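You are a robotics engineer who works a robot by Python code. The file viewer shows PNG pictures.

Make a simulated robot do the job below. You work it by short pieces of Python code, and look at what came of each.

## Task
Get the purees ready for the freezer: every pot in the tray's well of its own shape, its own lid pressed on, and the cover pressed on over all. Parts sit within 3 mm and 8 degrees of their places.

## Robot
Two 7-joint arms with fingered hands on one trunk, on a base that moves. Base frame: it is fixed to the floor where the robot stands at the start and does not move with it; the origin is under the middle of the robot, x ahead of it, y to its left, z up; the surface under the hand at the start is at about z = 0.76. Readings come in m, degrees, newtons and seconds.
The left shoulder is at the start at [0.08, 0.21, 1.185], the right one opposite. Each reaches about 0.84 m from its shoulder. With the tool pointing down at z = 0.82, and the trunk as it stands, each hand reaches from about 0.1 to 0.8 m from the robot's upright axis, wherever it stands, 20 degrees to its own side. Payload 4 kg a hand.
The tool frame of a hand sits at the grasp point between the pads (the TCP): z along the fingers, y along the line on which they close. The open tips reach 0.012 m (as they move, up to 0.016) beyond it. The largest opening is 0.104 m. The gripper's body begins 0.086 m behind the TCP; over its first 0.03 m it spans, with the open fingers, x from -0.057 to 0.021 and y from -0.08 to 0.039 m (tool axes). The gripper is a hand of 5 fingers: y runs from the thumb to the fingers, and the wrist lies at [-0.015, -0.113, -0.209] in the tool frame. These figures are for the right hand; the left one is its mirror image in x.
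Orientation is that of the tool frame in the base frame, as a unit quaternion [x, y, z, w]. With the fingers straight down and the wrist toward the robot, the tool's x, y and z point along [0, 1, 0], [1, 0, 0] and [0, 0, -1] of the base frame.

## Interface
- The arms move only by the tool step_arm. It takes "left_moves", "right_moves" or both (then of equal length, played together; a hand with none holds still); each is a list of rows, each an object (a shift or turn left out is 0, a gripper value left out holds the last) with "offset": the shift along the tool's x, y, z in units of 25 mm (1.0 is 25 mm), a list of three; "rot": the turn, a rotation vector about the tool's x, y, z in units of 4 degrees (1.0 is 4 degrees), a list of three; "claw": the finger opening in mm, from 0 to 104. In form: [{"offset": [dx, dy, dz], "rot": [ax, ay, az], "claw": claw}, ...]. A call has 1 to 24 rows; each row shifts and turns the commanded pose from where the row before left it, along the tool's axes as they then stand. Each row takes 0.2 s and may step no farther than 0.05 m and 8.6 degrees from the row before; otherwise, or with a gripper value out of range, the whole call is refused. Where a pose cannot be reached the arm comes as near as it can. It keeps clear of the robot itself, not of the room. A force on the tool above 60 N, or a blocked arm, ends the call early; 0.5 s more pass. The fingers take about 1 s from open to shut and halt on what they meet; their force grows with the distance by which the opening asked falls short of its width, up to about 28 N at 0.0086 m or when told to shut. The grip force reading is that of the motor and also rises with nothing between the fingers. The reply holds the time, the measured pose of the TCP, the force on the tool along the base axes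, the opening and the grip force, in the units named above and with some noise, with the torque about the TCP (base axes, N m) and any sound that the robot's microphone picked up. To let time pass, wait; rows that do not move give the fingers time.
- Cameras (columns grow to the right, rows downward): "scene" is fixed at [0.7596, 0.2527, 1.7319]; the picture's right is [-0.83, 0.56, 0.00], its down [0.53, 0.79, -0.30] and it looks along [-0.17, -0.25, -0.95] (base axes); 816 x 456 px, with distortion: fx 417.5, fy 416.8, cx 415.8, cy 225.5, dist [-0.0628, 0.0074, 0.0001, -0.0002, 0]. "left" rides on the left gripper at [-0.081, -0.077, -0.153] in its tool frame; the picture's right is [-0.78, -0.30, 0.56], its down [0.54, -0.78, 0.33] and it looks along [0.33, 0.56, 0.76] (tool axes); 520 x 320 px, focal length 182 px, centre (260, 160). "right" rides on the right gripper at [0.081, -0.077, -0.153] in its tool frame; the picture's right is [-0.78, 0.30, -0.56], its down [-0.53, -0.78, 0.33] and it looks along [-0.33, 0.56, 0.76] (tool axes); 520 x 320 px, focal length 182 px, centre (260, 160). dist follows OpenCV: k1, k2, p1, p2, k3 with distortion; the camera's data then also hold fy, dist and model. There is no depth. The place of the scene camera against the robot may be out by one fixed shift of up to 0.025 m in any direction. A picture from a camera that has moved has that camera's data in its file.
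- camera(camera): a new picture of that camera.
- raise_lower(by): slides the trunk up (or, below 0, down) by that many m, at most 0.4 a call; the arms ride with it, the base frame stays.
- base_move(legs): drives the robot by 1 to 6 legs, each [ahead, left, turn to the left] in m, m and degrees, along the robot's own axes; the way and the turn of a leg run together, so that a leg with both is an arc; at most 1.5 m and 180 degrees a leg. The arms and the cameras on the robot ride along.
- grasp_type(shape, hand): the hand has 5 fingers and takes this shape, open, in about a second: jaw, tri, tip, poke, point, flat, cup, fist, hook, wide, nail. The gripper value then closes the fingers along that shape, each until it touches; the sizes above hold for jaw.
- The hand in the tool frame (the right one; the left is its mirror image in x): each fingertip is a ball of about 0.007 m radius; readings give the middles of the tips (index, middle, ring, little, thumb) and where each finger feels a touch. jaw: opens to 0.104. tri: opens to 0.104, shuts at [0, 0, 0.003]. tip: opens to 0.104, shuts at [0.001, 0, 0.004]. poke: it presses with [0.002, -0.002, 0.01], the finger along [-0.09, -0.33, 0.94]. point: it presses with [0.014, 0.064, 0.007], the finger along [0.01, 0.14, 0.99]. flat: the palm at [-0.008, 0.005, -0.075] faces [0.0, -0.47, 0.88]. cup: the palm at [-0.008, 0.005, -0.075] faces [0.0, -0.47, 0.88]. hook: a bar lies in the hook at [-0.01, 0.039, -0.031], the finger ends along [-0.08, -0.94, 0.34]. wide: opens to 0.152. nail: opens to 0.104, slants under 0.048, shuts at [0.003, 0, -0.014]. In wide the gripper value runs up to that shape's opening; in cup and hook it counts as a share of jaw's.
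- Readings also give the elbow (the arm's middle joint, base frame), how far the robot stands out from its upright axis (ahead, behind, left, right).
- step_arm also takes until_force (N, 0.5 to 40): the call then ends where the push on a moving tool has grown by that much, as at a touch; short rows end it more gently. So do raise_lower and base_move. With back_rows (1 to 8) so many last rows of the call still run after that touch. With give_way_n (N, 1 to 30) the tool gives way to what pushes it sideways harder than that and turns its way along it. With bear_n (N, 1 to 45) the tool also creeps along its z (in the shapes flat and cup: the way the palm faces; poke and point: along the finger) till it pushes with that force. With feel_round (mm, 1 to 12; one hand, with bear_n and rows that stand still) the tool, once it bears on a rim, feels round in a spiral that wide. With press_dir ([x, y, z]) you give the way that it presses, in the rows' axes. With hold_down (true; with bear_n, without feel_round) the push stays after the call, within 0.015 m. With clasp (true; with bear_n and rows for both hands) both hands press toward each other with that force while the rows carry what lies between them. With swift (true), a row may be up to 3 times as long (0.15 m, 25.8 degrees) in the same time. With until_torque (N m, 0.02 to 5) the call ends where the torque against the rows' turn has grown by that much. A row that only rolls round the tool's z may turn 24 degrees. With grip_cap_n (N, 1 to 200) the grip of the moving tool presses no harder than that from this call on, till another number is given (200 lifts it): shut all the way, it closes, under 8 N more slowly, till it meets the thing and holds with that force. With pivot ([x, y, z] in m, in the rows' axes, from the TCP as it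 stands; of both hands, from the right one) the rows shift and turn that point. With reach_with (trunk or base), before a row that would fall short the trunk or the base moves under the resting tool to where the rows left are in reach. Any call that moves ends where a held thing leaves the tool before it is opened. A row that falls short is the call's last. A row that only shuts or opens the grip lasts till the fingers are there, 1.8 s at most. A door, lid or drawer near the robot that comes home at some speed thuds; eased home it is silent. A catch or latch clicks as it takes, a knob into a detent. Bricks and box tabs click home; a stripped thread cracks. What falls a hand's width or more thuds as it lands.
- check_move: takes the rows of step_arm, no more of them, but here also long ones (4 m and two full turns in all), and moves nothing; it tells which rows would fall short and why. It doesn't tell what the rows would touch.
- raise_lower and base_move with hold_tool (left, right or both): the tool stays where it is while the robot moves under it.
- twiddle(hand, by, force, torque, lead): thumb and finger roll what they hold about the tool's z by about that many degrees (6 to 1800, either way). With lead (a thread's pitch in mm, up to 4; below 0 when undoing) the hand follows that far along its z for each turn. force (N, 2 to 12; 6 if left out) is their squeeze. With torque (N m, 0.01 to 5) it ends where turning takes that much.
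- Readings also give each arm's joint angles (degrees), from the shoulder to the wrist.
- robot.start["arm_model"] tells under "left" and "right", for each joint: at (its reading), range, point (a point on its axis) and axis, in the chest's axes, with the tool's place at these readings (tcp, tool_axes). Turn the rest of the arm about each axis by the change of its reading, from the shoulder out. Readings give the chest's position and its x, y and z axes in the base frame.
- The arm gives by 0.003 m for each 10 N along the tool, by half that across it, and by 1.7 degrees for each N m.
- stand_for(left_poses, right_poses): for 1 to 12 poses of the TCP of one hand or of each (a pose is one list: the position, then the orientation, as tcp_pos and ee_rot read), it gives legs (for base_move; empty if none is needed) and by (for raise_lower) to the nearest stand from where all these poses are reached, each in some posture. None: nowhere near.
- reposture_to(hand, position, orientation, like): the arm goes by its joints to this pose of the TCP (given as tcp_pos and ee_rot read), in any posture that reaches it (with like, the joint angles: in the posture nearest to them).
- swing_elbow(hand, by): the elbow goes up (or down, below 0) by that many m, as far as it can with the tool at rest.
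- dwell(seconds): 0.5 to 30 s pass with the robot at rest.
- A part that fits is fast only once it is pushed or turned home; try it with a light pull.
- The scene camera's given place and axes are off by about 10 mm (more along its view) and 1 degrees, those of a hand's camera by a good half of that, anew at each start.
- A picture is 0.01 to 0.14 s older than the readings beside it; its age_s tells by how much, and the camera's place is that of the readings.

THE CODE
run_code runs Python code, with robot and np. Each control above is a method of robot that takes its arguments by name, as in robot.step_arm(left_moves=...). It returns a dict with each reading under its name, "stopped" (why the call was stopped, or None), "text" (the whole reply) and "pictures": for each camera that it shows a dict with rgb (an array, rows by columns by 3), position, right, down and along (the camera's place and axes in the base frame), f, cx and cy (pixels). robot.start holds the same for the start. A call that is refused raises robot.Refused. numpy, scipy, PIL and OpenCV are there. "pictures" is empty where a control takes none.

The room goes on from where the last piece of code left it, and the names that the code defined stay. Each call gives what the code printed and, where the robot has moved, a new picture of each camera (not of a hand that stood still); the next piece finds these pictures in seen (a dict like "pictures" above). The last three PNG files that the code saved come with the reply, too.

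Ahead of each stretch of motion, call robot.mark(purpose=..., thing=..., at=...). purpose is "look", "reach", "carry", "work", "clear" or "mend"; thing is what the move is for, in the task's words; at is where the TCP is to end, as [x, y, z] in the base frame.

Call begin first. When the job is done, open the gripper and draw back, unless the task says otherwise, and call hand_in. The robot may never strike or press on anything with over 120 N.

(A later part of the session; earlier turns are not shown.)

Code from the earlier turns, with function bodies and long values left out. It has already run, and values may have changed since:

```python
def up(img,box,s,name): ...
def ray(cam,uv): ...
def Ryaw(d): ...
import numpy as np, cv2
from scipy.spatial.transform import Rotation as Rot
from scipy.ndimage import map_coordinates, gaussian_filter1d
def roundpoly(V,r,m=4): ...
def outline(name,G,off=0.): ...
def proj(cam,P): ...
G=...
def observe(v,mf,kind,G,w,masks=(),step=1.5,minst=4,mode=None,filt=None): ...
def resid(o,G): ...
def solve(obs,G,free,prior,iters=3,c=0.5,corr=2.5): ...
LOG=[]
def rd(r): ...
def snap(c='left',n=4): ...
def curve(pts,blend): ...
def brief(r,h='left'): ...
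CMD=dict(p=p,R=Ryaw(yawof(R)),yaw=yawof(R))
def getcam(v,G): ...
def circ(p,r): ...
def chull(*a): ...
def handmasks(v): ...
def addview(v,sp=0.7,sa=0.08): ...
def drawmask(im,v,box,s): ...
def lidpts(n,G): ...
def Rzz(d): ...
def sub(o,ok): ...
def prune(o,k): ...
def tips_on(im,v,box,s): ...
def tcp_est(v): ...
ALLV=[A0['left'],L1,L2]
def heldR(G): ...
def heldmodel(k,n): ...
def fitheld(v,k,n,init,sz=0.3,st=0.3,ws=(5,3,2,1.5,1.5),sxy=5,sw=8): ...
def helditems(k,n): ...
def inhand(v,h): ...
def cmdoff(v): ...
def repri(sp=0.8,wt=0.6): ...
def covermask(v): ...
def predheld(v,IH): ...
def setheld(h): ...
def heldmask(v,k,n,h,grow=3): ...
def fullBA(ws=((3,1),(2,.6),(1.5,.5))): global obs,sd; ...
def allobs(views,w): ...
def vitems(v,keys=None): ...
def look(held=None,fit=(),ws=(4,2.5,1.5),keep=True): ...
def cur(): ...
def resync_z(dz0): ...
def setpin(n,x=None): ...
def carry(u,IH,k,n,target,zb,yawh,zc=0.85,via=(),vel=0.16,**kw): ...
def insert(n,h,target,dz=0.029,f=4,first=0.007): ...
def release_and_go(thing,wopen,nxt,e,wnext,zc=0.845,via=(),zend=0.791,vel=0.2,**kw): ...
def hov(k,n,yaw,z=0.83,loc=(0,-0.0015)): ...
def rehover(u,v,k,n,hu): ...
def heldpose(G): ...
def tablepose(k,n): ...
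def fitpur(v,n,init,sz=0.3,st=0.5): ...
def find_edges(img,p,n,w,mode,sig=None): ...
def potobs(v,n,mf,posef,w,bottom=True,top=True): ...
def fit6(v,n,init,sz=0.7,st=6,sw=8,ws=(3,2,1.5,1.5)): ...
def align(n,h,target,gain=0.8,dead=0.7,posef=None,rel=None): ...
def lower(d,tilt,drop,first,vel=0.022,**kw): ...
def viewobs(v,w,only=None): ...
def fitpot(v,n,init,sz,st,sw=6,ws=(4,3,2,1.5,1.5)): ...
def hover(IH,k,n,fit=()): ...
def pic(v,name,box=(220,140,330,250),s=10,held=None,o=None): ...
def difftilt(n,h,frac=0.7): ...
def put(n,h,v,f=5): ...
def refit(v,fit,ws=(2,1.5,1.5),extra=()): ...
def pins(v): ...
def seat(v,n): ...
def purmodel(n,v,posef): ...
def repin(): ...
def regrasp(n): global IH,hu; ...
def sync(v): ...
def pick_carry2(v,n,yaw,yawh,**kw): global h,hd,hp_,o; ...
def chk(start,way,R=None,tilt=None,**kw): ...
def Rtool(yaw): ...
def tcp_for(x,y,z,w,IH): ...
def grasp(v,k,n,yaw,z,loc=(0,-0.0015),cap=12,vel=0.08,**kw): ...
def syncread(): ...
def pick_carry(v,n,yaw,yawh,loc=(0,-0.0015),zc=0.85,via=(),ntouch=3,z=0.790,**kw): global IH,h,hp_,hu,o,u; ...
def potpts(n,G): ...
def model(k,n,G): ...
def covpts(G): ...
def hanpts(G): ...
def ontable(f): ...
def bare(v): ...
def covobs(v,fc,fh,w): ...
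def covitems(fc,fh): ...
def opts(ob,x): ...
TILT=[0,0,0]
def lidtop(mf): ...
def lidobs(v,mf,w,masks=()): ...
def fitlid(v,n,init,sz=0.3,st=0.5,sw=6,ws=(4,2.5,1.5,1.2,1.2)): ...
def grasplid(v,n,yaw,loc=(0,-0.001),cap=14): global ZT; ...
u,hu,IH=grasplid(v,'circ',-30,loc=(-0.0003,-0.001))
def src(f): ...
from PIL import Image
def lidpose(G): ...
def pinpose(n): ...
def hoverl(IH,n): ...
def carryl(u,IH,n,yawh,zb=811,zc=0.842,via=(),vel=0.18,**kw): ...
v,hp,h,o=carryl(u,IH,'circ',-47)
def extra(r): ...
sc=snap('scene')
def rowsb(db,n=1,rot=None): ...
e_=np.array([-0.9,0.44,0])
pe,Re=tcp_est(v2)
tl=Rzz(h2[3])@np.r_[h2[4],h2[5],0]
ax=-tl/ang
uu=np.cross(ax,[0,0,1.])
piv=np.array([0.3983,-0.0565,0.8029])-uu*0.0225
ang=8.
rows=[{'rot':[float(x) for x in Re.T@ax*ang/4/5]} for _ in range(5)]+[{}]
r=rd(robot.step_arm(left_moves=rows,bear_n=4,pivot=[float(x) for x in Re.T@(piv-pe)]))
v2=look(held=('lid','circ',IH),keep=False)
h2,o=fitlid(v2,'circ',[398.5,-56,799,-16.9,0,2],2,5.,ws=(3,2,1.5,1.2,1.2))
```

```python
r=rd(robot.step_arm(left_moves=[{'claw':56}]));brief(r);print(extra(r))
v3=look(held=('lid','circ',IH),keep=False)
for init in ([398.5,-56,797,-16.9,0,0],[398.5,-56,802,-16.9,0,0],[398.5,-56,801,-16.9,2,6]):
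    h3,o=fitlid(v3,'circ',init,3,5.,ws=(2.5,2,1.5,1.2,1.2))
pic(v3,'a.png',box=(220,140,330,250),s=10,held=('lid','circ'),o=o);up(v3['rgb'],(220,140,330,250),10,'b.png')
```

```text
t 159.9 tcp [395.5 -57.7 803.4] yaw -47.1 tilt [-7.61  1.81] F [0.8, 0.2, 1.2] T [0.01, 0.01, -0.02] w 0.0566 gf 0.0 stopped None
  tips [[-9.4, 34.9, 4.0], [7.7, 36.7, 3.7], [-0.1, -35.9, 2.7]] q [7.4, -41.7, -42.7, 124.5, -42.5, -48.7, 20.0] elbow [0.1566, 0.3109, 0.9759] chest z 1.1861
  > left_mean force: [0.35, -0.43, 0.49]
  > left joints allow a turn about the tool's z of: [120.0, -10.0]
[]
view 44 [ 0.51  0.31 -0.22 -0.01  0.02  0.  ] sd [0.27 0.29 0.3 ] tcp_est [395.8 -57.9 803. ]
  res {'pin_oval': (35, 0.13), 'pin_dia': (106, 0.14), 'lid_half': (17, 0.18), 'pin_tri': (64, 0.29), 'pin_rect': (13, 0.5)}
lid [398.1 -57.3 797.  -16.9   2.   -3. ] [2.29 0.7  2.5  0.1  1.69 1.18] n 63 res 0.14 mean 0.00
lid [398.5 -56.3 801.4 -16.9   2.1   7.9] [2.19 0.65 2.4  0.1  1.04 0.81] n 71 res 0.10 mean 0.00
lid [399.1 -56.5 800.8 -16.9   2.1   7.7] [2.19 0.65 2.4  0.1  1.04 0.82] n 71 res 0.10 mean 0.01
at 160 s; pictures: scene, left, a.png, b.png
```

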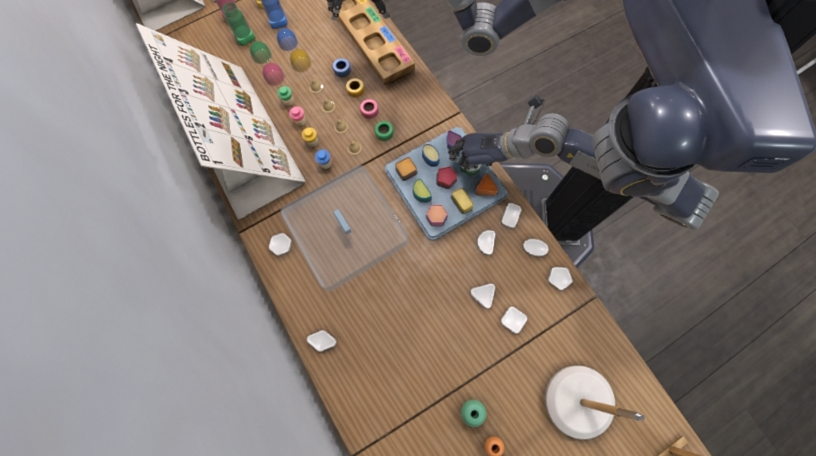

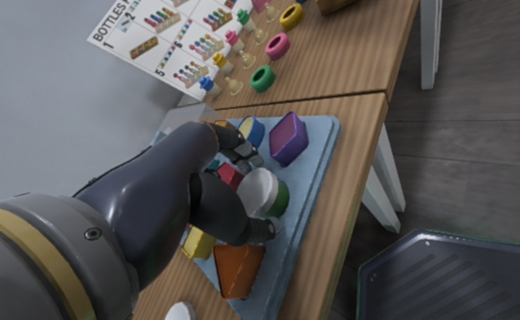

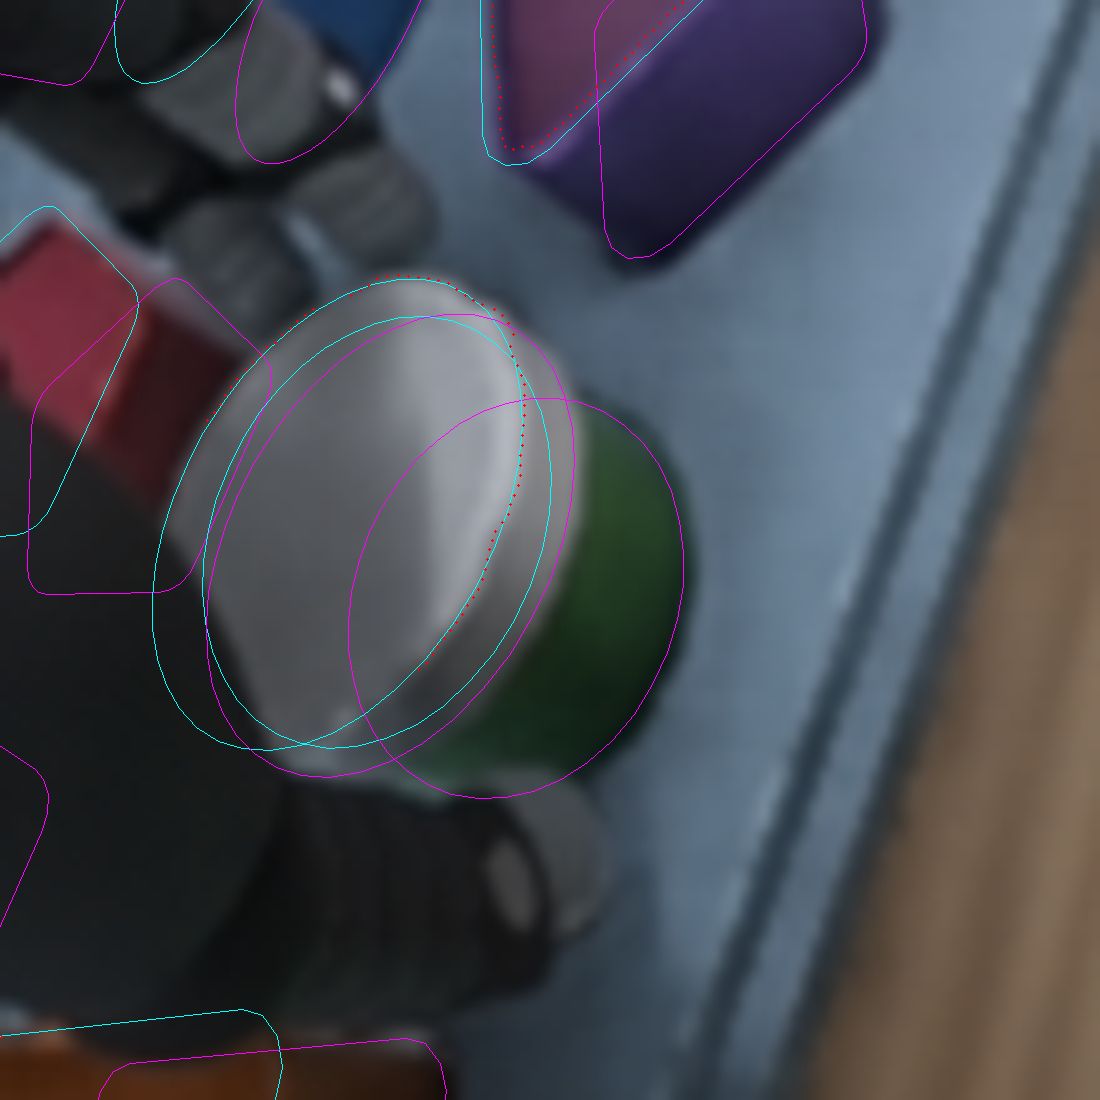

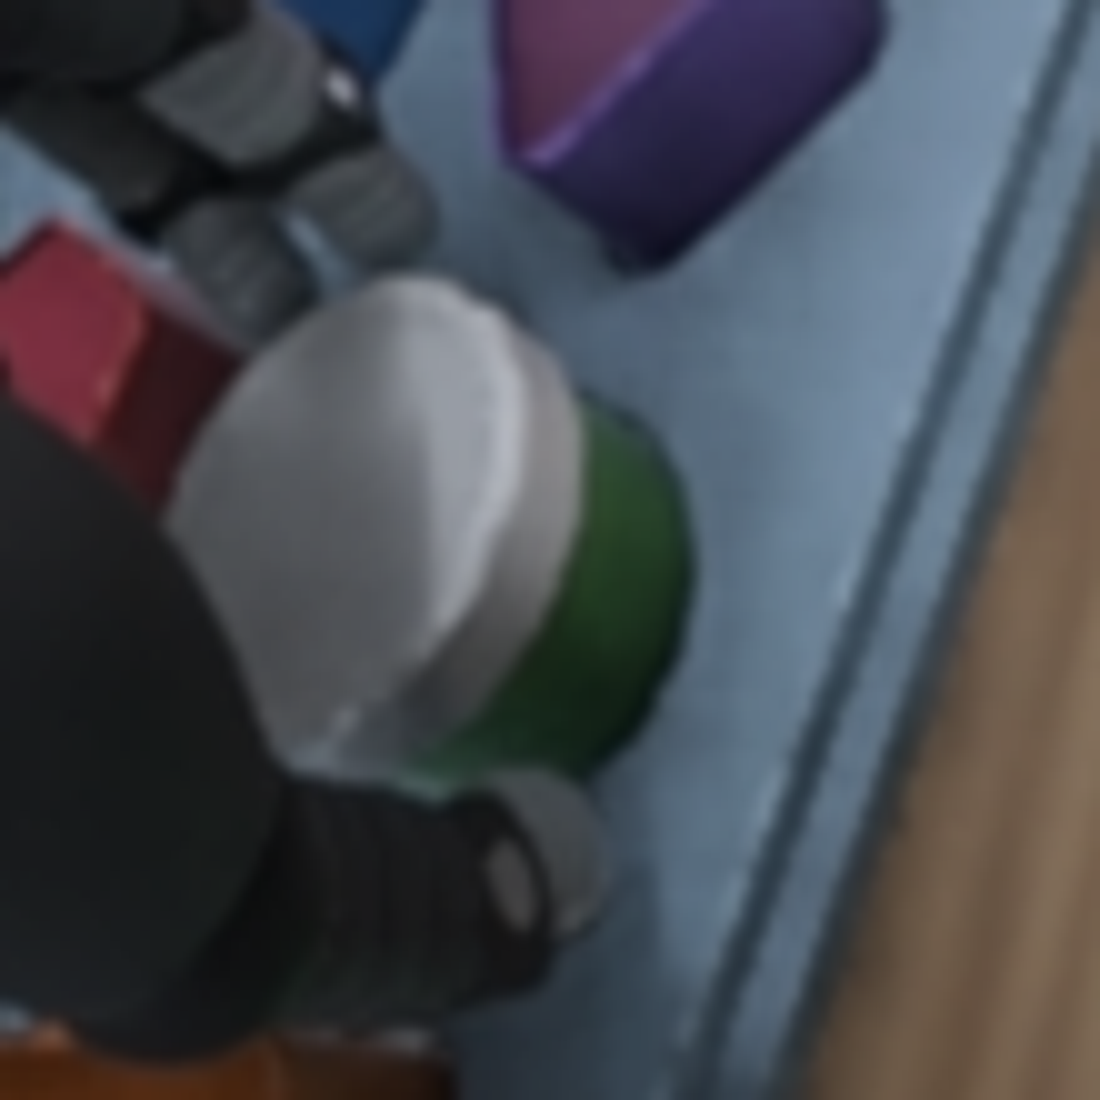

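```python
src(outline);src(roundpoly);print(G['dw'],G['dl'],G['circ_a'],G['ht'])
def radial(view,h,zoff,w=1.5):
    setheld(h);vv=dict(view);vv['mask']=view['thumb']
    ob=lidobs(vv,heldmodel('lid','circ'),w)[0];cam=getcam(view,G)
    R,t=lidpose(G);nrm=R[:,2];p0=t+R@np.array([0,0,zoff/1e3]);out=[]
    for q in ob['q']:
        d=ray(cam,q[None])[0] if False else np.ravel(ray(cam,np.array([q])));s=((p0-cam['position'])@nrm)/(d@nrm);P=cam['position']+s*d-p0
        out.append((np.degrees(np.arctan2(P[1],P[0])),np.linalg.norm(P)*1e3))
    return np.array(out)
import matplotlib
```

```text
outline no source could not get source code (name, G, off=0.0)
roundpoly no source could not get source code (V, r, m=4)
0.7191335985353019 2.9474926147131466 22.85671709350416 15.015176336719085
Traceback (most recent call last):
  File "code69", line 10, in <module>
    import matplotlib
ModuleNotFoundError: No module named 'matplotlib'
at 160 s; pictures: none, as the robot has not moved
```

```python
from PIL import ImageDraw
def plot(series,name,xr,yr,size=(1400,700)):
    im=Image.new('RGB',size,'white');D=ImageDraw.Draw(im);cols=['red','blue','green','black','orange','purple']
    X=lambda x:(x-xr[0])/(xr[1]-xr[0])*size[0];Y=lambda y:size[1]-(y-yr[0])/(yr[1]-yr[0])*size[1]
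    for x in np.linspace(*xr,13):D.line([X(x),0,X(x),size[1]],fill='lightgray');D.text((X(x)+2,2),'%g'%x,fill='black')
    for y in np.linspace(*yr,7):D.line([0,Y(y),size[0],Y(y)],fill='lightgray');D.text((2,Y(y)-12),'%.2f'%y,fill='black')
    for s,c in zip(series,cols):
        for x,y in s:D.ellipse([X(x)-3,Y(y)-3,X(x)+3,Y(y)+3],fill=c)
    im.save(name)
S=[radial(u,hu,G['hl']),radial(v,h,G['hl']),radial(v3,h3,G['hl'])]
plot(S,'a.png',(-360+180,180),(24,27))
for s in S:
    a=np.radians(s[:,0]);r_=s[:,1]-s[:,1].mean();out=[]
    for N in range(6,25):
        A=np.c_[np.cos(N*a),np.sin(N*a),np.ones_like(a),np.cos(a),np.sin(a),np.cos(2*a),np.sin(2*a)];c=np.linalg.lstsq(A,r_,rcond=None)[0];out.append((N,round(float(np.hypot(*c[:2])),2),round(float(np.degrees(np.arctan2(c[1],c[0]))/N),1)))
    print(sorted(out,key=lambda x:-x[1])[:4])
up(u['rgb'],(230,160,300,230),14,'b.png')
print([(x['id'],[k for k in x['state'] if k[1]=='circ']) for x in ALLV if x['name']=='left'][18:30])
```

```text
[(9, 0.43, 8.7), (10, 0.31, 1.6), (8, 0.29, 20.2), (13, 0.24, -2.9)]
[(17, 0.3, 8.6), (16, 0.22, -5.7), (11, 0.17, -14.4), (14, 0.17, -8.6)]
[(15, 0.25, -0.3), (16, 0.24, -8.2), (9, 0.23, 0.3), (10, 0.21, -14.6)]
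Traceback (most recent call last):
  File "code70", line 18, in <module>
    print([(x['id'],[k for k in x['state'] if k[1]=='circ']) for x in ALLV if x['name']=='left'][18:30])
                                ~^^^^^^^^^
KeyError: 'state'
at 160 s; pictures: a.png, b.png
```

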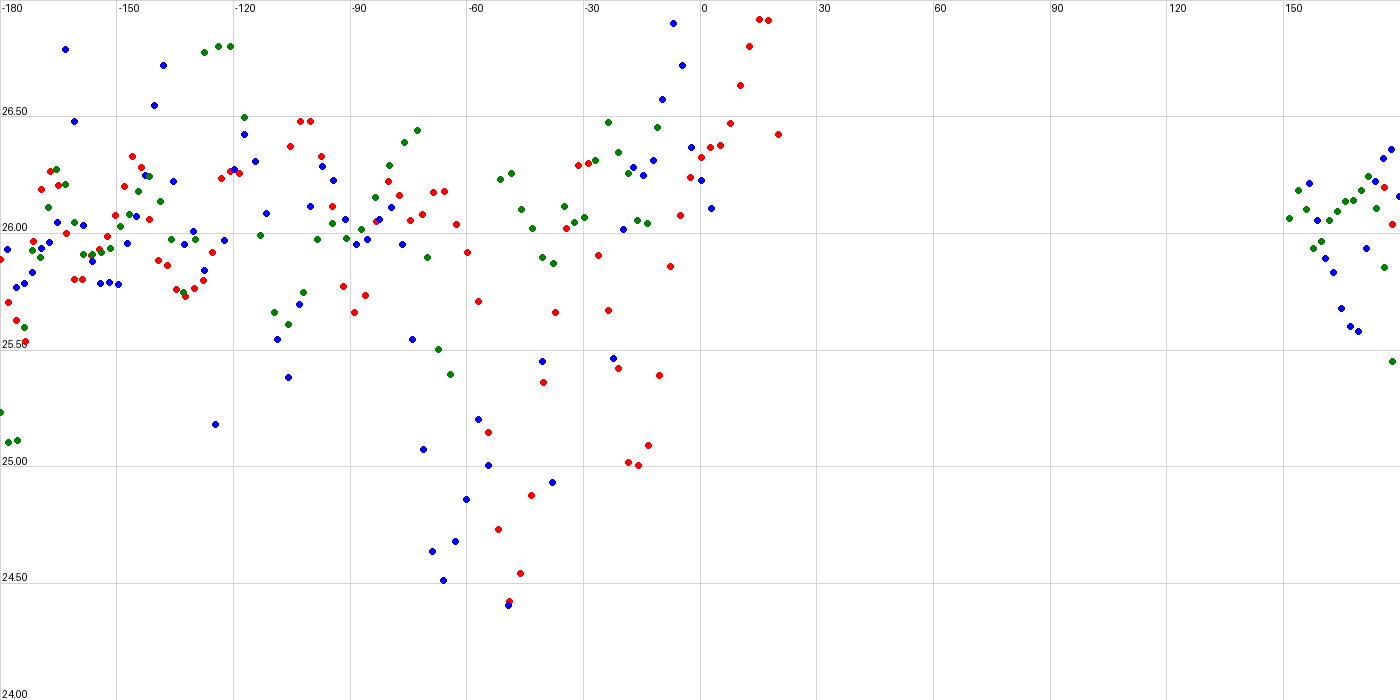

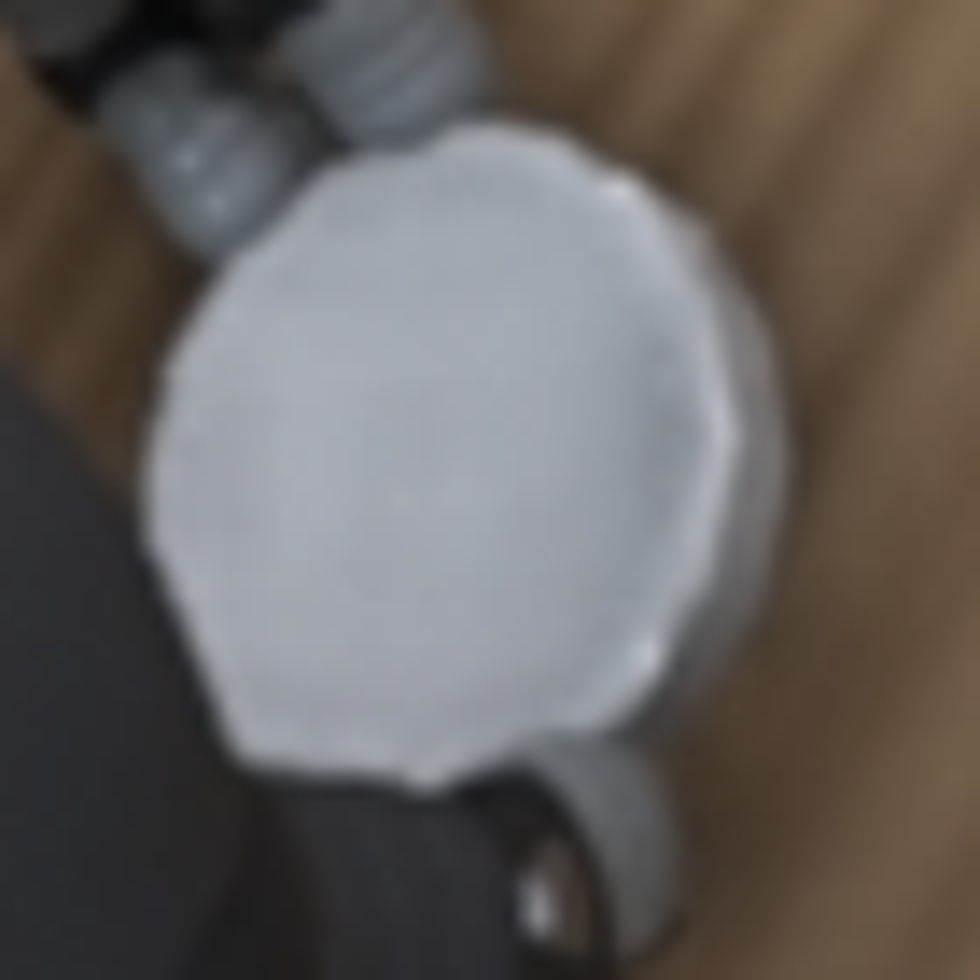

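```python
VV=[x for x in ALLV if x['name']=='left' and ('pin','circ') in x.get('state',())]
print([x['id'] for x in VV])
S=[];ims=[]
for x in VV:
    if x['id']>37: continue
    cam=getcam(x,G);c=np.array([G['pin_circ_x'],G['pin_circ_y'],802.9])/1e3
    uv=proj(cam,c[None])[0];dist=np.linalg.norm(c-cam['position']);print(x['id'],np.round(uv),round(dist,3))
    if 10<uv[0]<510 and 10<uv[1]<310 and dist<0.3:
        gx,gy=np.meshgrid(np.linspace(35,-35,420),np.linspace(35,-35,420));P=np.c_[gy.ravel(),gx.ravel(),np.zeros(gx.size)]/1e3+c
        q=proj(cam,P);im=np.stack([map_coordinates(x['rgb'][...,k].astype(float),[q[:,1],q[:,0]],order=3) for k in range(3)],-1).reshape(420,420,3)
        im=Image.fromarray(np.clip(im*1.5,0,255).astype(np.uint8));ImageDraw.Draw(im).text((5,5),str(x['id']),fill='yellow');ims.append(im)
W_=Image.new('RGB',(420*4,420*((len(ims)+3)//4)))
for i,im in enumerate(ims):W_.paste(im,(420*(i%4),420*(i//4)))
W_.save('a.png')
```

```text
[25, 26, 27, 28, 29, 30, 31, 32, 33, 34, 35, 36, 37, 38, 39, 40, 41, 42, 43, 44]
25 [-1499.   629.] 0.495
26 [-732.  457.] 0.481
27 [272. 133.] 0.225
28 [-528.  -15.] 0.439
29 [-257.   37.] 0.425
30 [-256.   37.] 0.425
31 [233. 111.] 0.293
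32 [229. 109.] 0.285
33 [-186.  254.] 0.421
34 [-68. 237.] 0.407
35 [475. 397.] 0.159
36 [-1199.   594.] 0.415
37 [-925.  531.] 0.409
at 160 s; pictures: a.png
```

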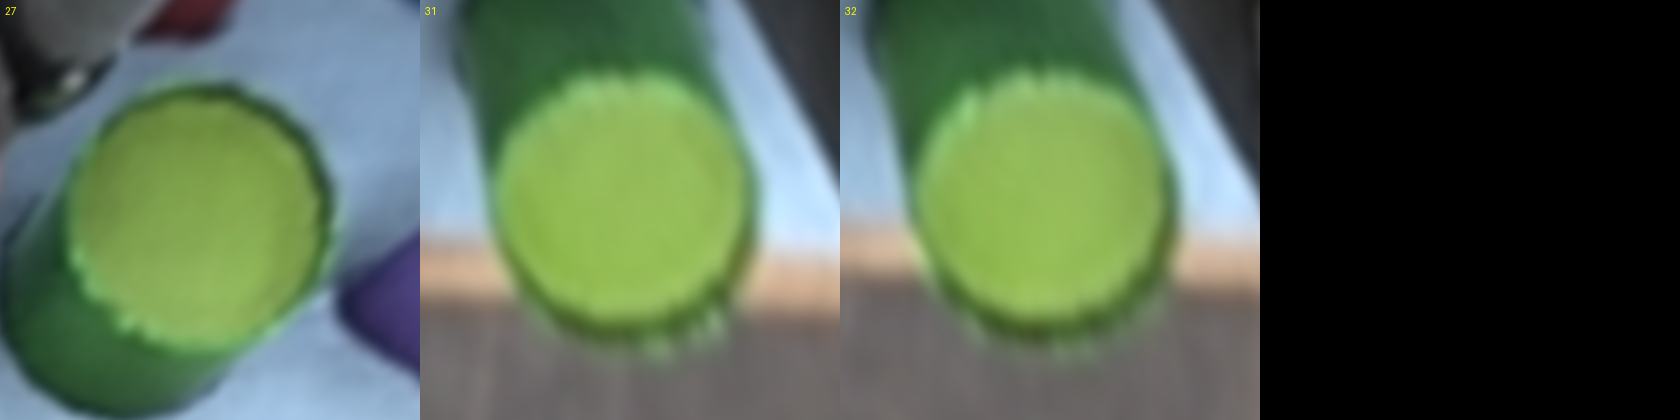

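```python
def polar(x,c,r0=18,r1=27):
    cam=getcam(x,G);A=np.radians(np.arange(-180,180,1.));Rr=np.arange(r0,r1,0.1)
    P=np.stack([np.outer(Rr,np.cos(A)),np.outer(Rr,np.sin(A)),np.zeros((len(Rr),len(A)))],-1).reshape(-1,3)/1e3+c
    q=proj(cam,P);im=np.stack([map_coordinates(x['rgb'][...,k].astype(float),[q[:,1],q[:,0]],order=3) for k in range(3)],-1).reshape(len(Rr),len(A),3)
    return im,Rr
ims=[]
byid={x['id']:x for x in ALLV if 'id' in x and x['name']=='left'}
for i,z in((27,802.9),(27,800.5),(31,802.9),(32,802.9),(27,776.1),(38,776.1),(41,776.1),(44,776.1)):
    im,Rr=polar(byid[i],np.array([398.75,-56.6,z])/1e3,17,28)
    im=Image.fromarray(np.clip(im[::-1]*1.6,0,255).astype(np.uint8)).resize((1440,130));D=ImageDraw.Draw(im);D.text((5,5),f'{i} {z}',fill='yellow')
    for a in np.arange(-180,180,22.5):D.line([(a+180)*4,0,(a+180)*4,8],fill='red');D.text(((a+180)*4+2,118),'%g'%a,fill='white')
    ims.append(im)
W_=Image.new('RGB',(1440,132*len(ims)))
for i,im in enumerate(ims):W_.paste(im,(0,132*i))
W_.save('a.png')
```

```text
at 160 s; pictures: a.png
```

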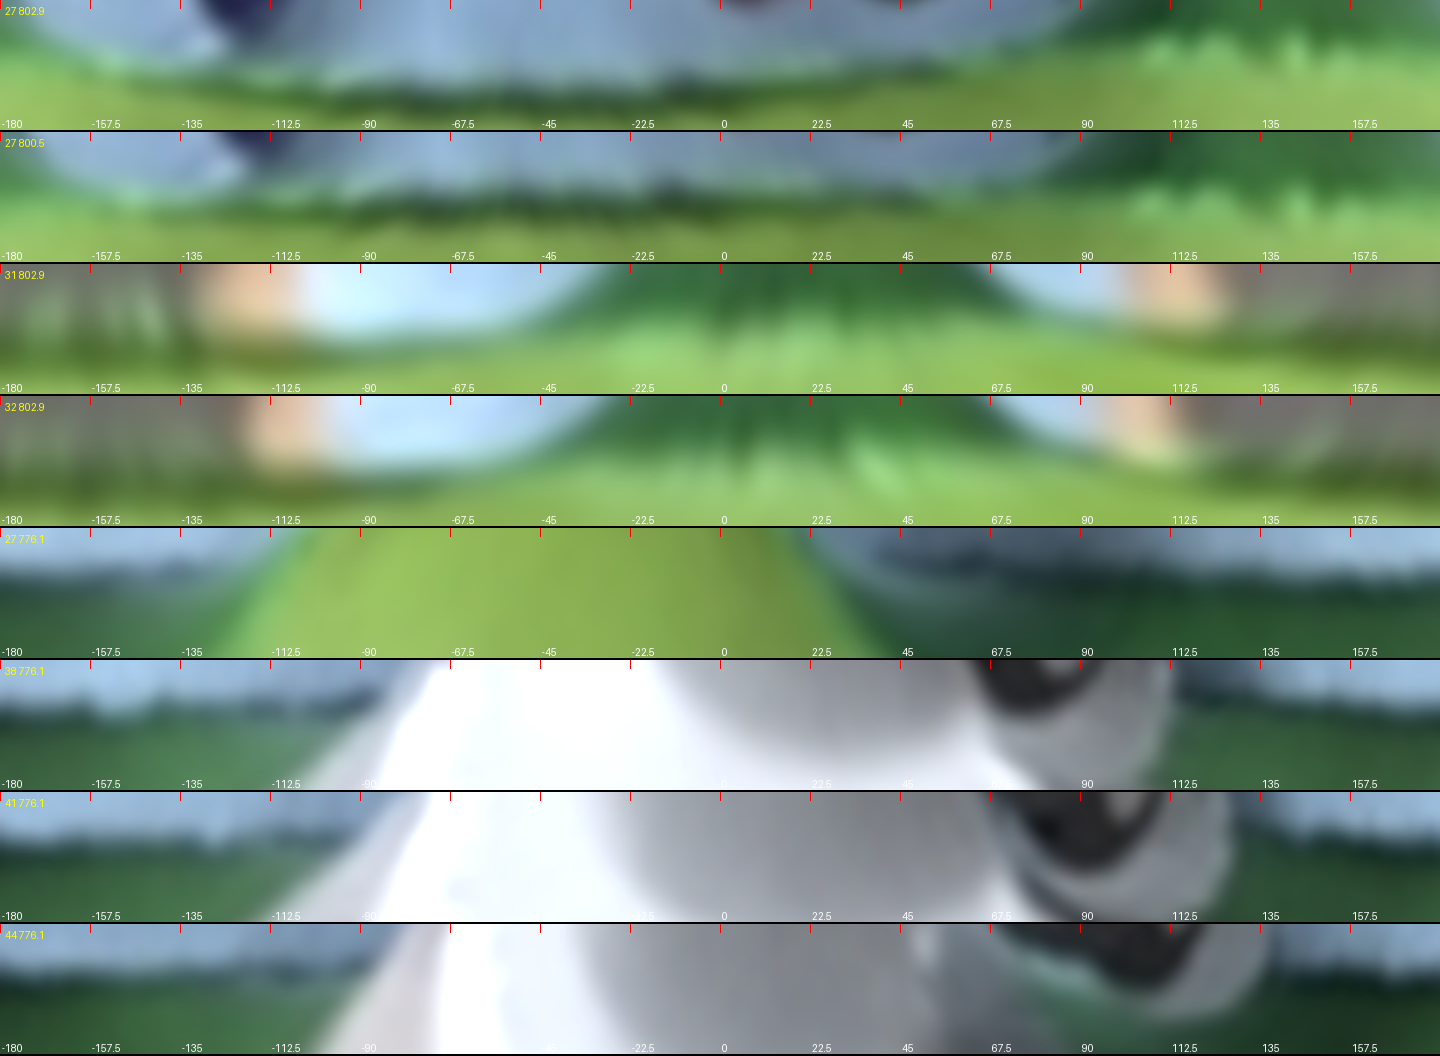

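```python
sync(v3);s=cur();print(s,CMD['R'])
robot.mark(purpose='mend',thing='round lid',at=[0.398,-0.0565,0.828])
Rl=Ryaw(-47);rv=Rot.from_matrix(CMD['R'].T@Rl).as_rotvec();print(np.degrees(rv))
def rows_to(poses,claws):
    """poses: list of (p,R) in the base frame, from CMD"""
    p,R=CMD['p'],CMD['R'];out=[]
    for (q,Q),c in zip(poses,claws):
        row={'offset':[float(x) for x in R.T@(q-p)/0.025],'rot':[float(x) for x in np.degrees(Rot.from_matrix(R.T@Q).as_rotvec())/4]}
        if c is not None:row['claw']=c
        out.append(row);p,R=q,Q
    return out,p,R
p0=CMD['p'].copy();p1=np.array([0.398,-0.0565,0.830])
fs=[0.15,0.4,0.7,0.92,1,1,1]
poses=[(p0+(p1-p0)*f,CMD['R']@Rot.from_rotvec(rv*f).as_matrix()) for f in fs]
rows,p,R=rows_to(poses,[None,None,None,None,30,10,0])
r=rd(robot.step_arm(left_moves=rows,grip_cap_n=14));CMD.update(p=p,R=R,yaw=-47.);brief(r);print(extra(r))
G.update(lin_circ_x=398.,lin_circ_y=-56.4,lin_circ_w=0.)
v4=look(held=('lid','circ',dict(p=np.array([0,0,0.03]),w=30)),keep=False)
up(v4['rgb'],(220,140,330,250),10,'b.png')
```

```text
[  0.39584013  -0.05787351   0.8030066  -47.00824064] [[ 0.72847932  0.67586218  0.1119294 ]
 [ 0.68444933 -0.72498248 -0.07700335]
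 [ 0.0291032   0.13270535 -0.99072816]]
[ 7.62552456 -1.67957879  0.10374824]
t 162.9 tcp [398.2 -56.1 826.8] yaw -46.9 tilt [-0.27  0.38] F [-1.0, -0.3, 0.9] T [0.02, 0.05, 0.03] w 0.0 gf 13.8 stopped None
  tips [[-8.7, 3.4, 4.1], [9.0, 2.3, 3.6], [0.0, -2.6, 1.8]] q [14.1, -33.5, -50.7, 129.2, -34.6, -68.3, 13.0] elbow [0.1771, 0.2823, 0.9448] chest z 1.1861
  > left_mean force: [-0.09, -0.06, -0.02]
  > left joints allow a turn about the tool's z of: [280.0, -20.0]
[]
view 45 [-0.26 -1.35 -0.44  0.02 -0.03 -0.04] sd [0.29 0.31 0.3 ] tcp_est [398.9 -56.6 827.9]
  res {'pin_oval': (52, 0.1), 'pin_sq': (12, 0.2), 'pin_dia': (107, 0.11), 'lid_half': (20, 0.27), 'pin_tri': (55, 0.25), 'pin_rect': (29, 0.26)}
at 163 s; pictures: scene, left, b.png
```

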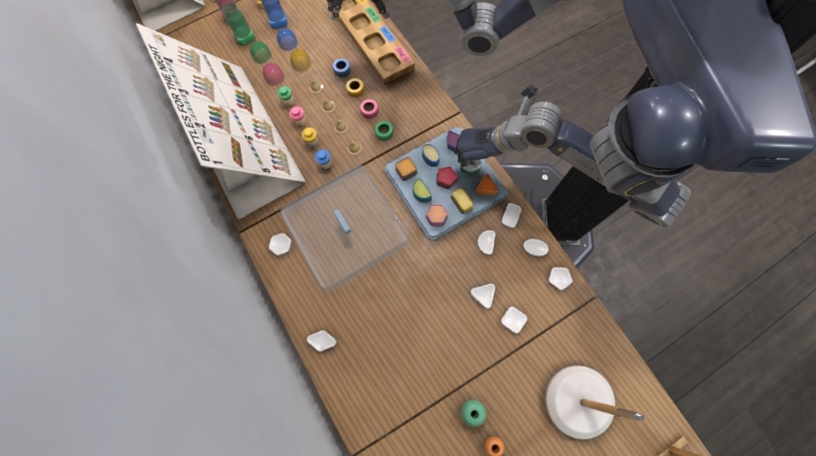

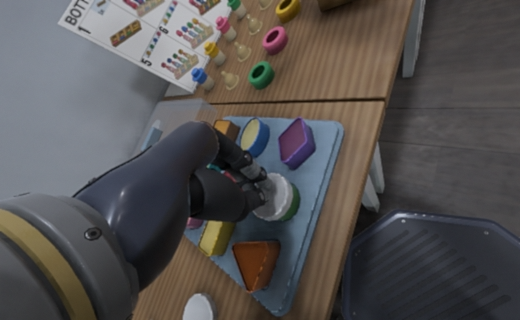

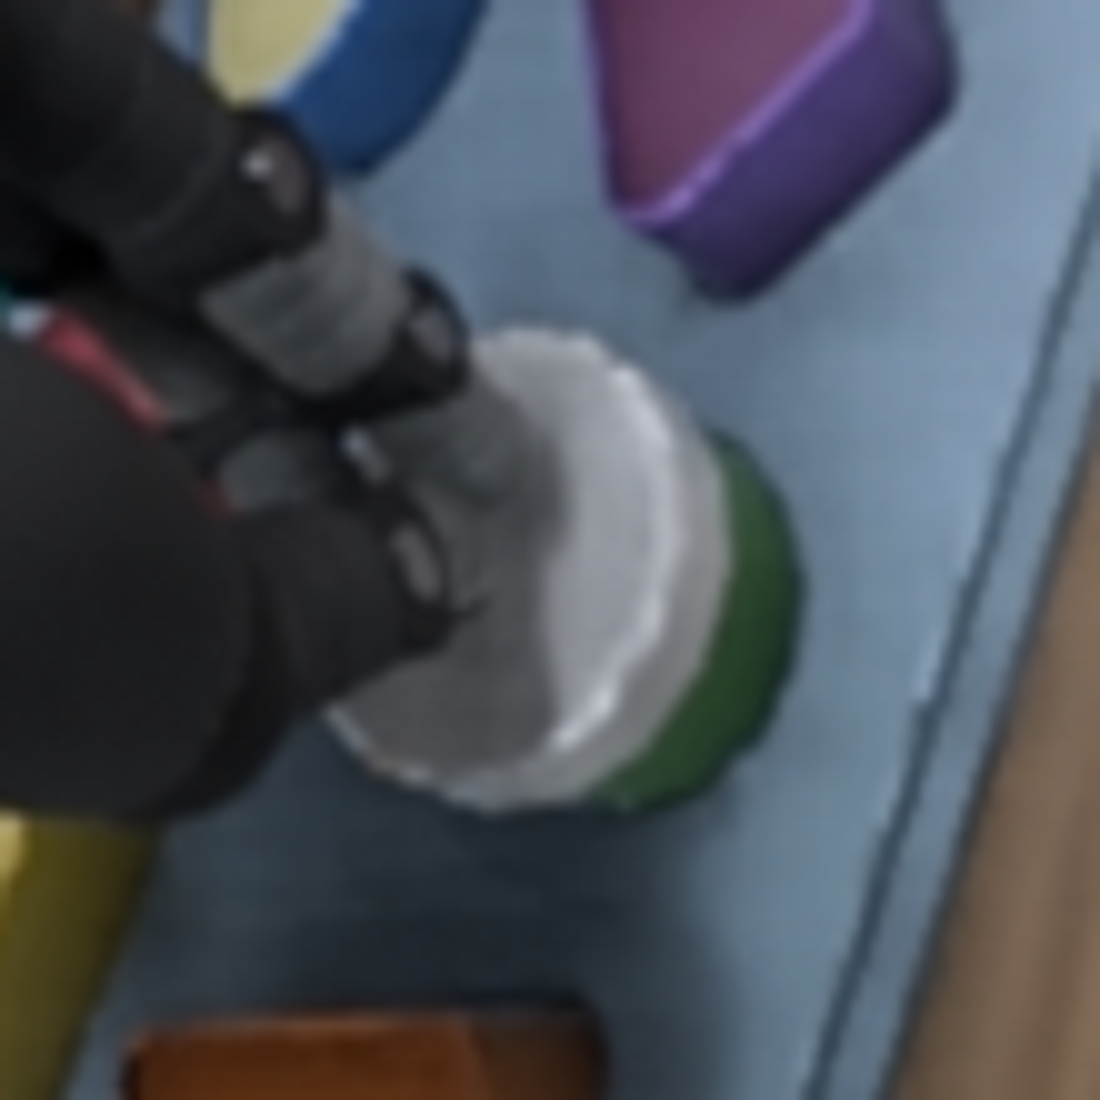

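```python
def tipmask(v):
    cam=getcam(v,G);p,R=tcp_est(v);T=np.array(v['read']['left_fingertips'])[[0,1,4]];uv=proj(cam,p+T@R.T)
    return [chull(circ((208,138),18),circ((208,190),25),circ((245,155),10),*[circ(q,9.5) for q in uv])]
def lidobs2(v,mf,w,masks=()):
    ob=lidobs(v,mf,w,masks)
    o=observe(v,mf,'lid',G,w,step=1.,minst=7,masks=masks);m=len(mf(G))//2
    if o:
        o=sub(o,(o['i']>=m)&(o['j']>=m))
        if o:o['sig']=0.35;ob.append(o)
    return ob
def fitlidm(vs,n,init,sz=3,st=5,sw=3,ws=(2.5,1.5,1.2,1.2),sx=5):
    setheld(init)
    pr={'h_x':(init[0],sx),'h_y':(init[1],sx),'h_z':(init[2],sz),'h_w':(init[3],0.1 if n=='circ' else sw),'h_a':(0,st),'h_b':(0,st)}
    for w in ws:
        ob=[]
        for x in vs:
            vv=dict(x);vv['mask']=x['thumb']+(tipmask(x) if x['read']['left_gripper_width']<0.02 else []);ob+=lidobs2(vv,heldmodel('lid',n),w)
        s=solve(ob,G,list(pr),pr,c=max(.4,w/3))
    out=np.array([G['h_'+c] for c in 'xyzwab'])
    print('lid',np.round(out,1),np.round(list(s.values()),2),[(len(o['q']),round(float(np.median(resid(o,G))),2),round(float(np.median(np.abs(resid(o,G)))),2)) for o in ob]);return out,ob
h4,o=fitlidm([u],'circ',hu,0.3,0.3)
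h4,o=fitlidm([v],'circ',h,0.3,2)
h4,o=fitlidm([v3,v4],'circ',[398.5,-56.3,801.4,-16.9,2,7.8])
h4,o=fitlidm([v4],'circ',[398.5,-56.3,801.4,-16.9,2,7.8])
pic(v4,'a.png',box=(220,140,330,250),s=10,held=('lid','circ'),o=o)
```

```text
lid [745.7 281.3 761.1  -0.1   0.1  -0. ] [0.24 0.16 0.29 0.1  0.29 0.27] [(78, -0.02, 0.22), (33, 0.02, 0.14)]
lid [398.9 -56.5 808.  -16.9   1.2   0.4] [0.29 0.2  0.3  0.1  1.21 0.71] [(74, 0.07, 0.26), (27, -0.33, 0.39)]
lid [397.7 -56.3 802.1 -16.9   1.8   8.4] [0.34 0.16 0.49 0.1  0.82 0.41] [(71, 0.01, 0.13), (31, -0.51, 0.51), (56, 0.23, 0.3), (58, -0.14, 0.16)]
lid [396.9 -56.4 802.7 -16.9  -0.3  10.5] [0.74 0.26 1.74 0.1  1.41 1.33] [(58, 0.12, 0.2), (57, -0.11, 0.22)]
at 163 s; pictures: a.png
```

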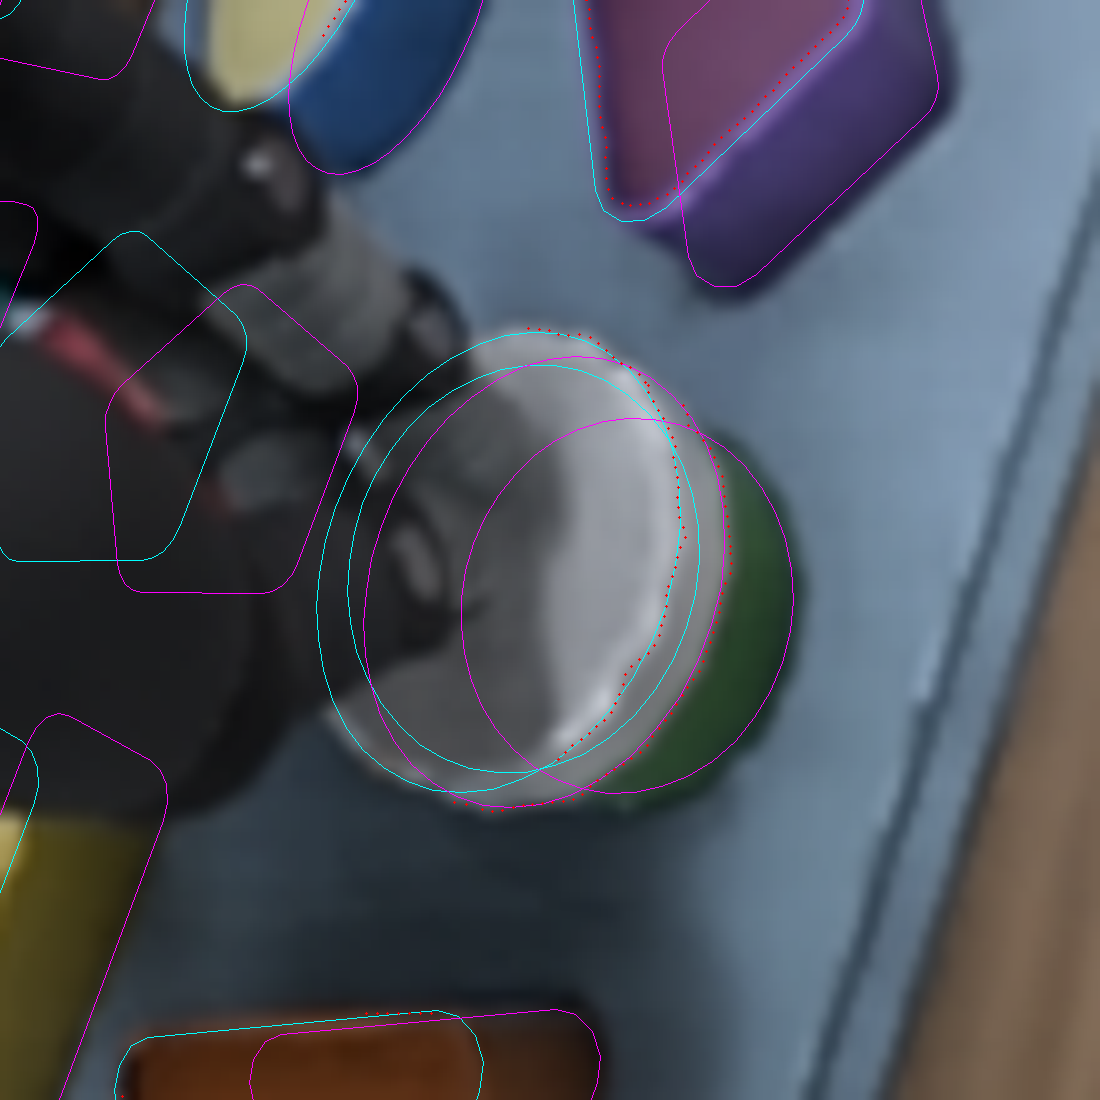

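```python
sync(v4);uu=np.array([np.cos(np.radians(152)),np.sin(np.radians(152)),0])
tipc=np.array([0.3975,-0.0563,0])+uu*0.006
tgt=tipc-Ryaw(-47)@np.array([0,0.003,0]);s=cur();d=np.r_[(tgt-s[:3])[:2],0,0];print(d)
robot.mark(purpose='mend',thing='round lid',at=[float(tgt[0]),float(tgt[1]),0.818])
dz=lower(d,TILT,0.014,0.0025,vel=0.018,until_force=3);print('dz',dz)
r=rd(robot.step_arm(left_moves=[{}]+rowsb(uu*0.004,4)+[{}],bear_n=5));brief(r);print(extra(r))
v5=look(held=('lid','circ',dict(p=np.array([0,0,0.02]),w=30)),keep=False)
h5,o=fitlidm([v5],'circ',[397.3,-56.3,799,-16.9,0,2],ws=(3,2,1.5,1.2))
pic(v5,'a.png',box=(220,140,330,250),s=10,held=('lid','circ'),o=o);up(v5['rgb'],(220,140,330,250),10,'b.png')
```

```text
[-0.00873486  0.00535186  0.          0.        ]
t 164.3 tcp [389.7 -50.6 823.9] yaw -46.8 tilt [0.28 0.23] F [1.6, 0.2, 0.0] T [0.02, -0.01, -0.01] w 0.0 gf 13.8 stopped stopped in row 4 (left hand): the force on the tool changed by as much as was asked; the commanded pose now lies on the row's line, as far along as the tool got
  tips [[-8.7, 3.4, 4.1], [7.6, 2.0, 2.7], [-1.7, -2.9, 1.7]] q [12.3, -36.0, -49.7, 129.3, -36.1, -66.7, 13.9] elbow [0.1707, 0.2878, 0.9523] chest z 1.1861
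  > left joints allow a turn about the tool's z of: [110.0, -20.0]
  > stopped in row 4 (left hand): the force on the tool changed by as much as was asked; the commanded pose now lies on the row's line, as far along as the tool got
dz 2.9000000000000137
t 165.8 tcp [385.8 -49.6 818. ] yaw -46.8 tilt [-0.04  0.11] F [1.2, -0.3, 4.2] T [-0.05, -0.04, 0.03] w 0.0 gf 14.4 stopped None
  tips [[-8.7, 3.4, 4.1], [7.6, 2.0, 2.7], [-1.7, -2.9, 1.7]] q [11.1, -37.5, -48.1, 128.8, -36.4, -64.2, 14.6] elbow [0.1663, 0.2964, 0.9543] chest z 1.1861
  > left joints allow a turn about the tool's z of: [110.0, -20.0]
[]
view 46 [-0.94 -0.21 -0.34  0.01 -0.02 -0.09] sd [0.29 0.31 0.33] tcp_est [387.1 -49.4 818.4]
  res {'pin_oval': (57, 0.13), 'pin_dia': (105, 0.11), 'lid_half': (29, 0.19), 'pin_tri': (32, 0.21), 'pin_rect': (13, 0.68)}
lid [396.1 -55.7 798.5 -16.9   1.    2.5] [1.26 0.46 2.41 0.1  1.97 1.56] [(44, 0.02, 0.11), (43, -0.01, 0.17)]
at 166 s; pictures: scene, left, a.png, b.png
```

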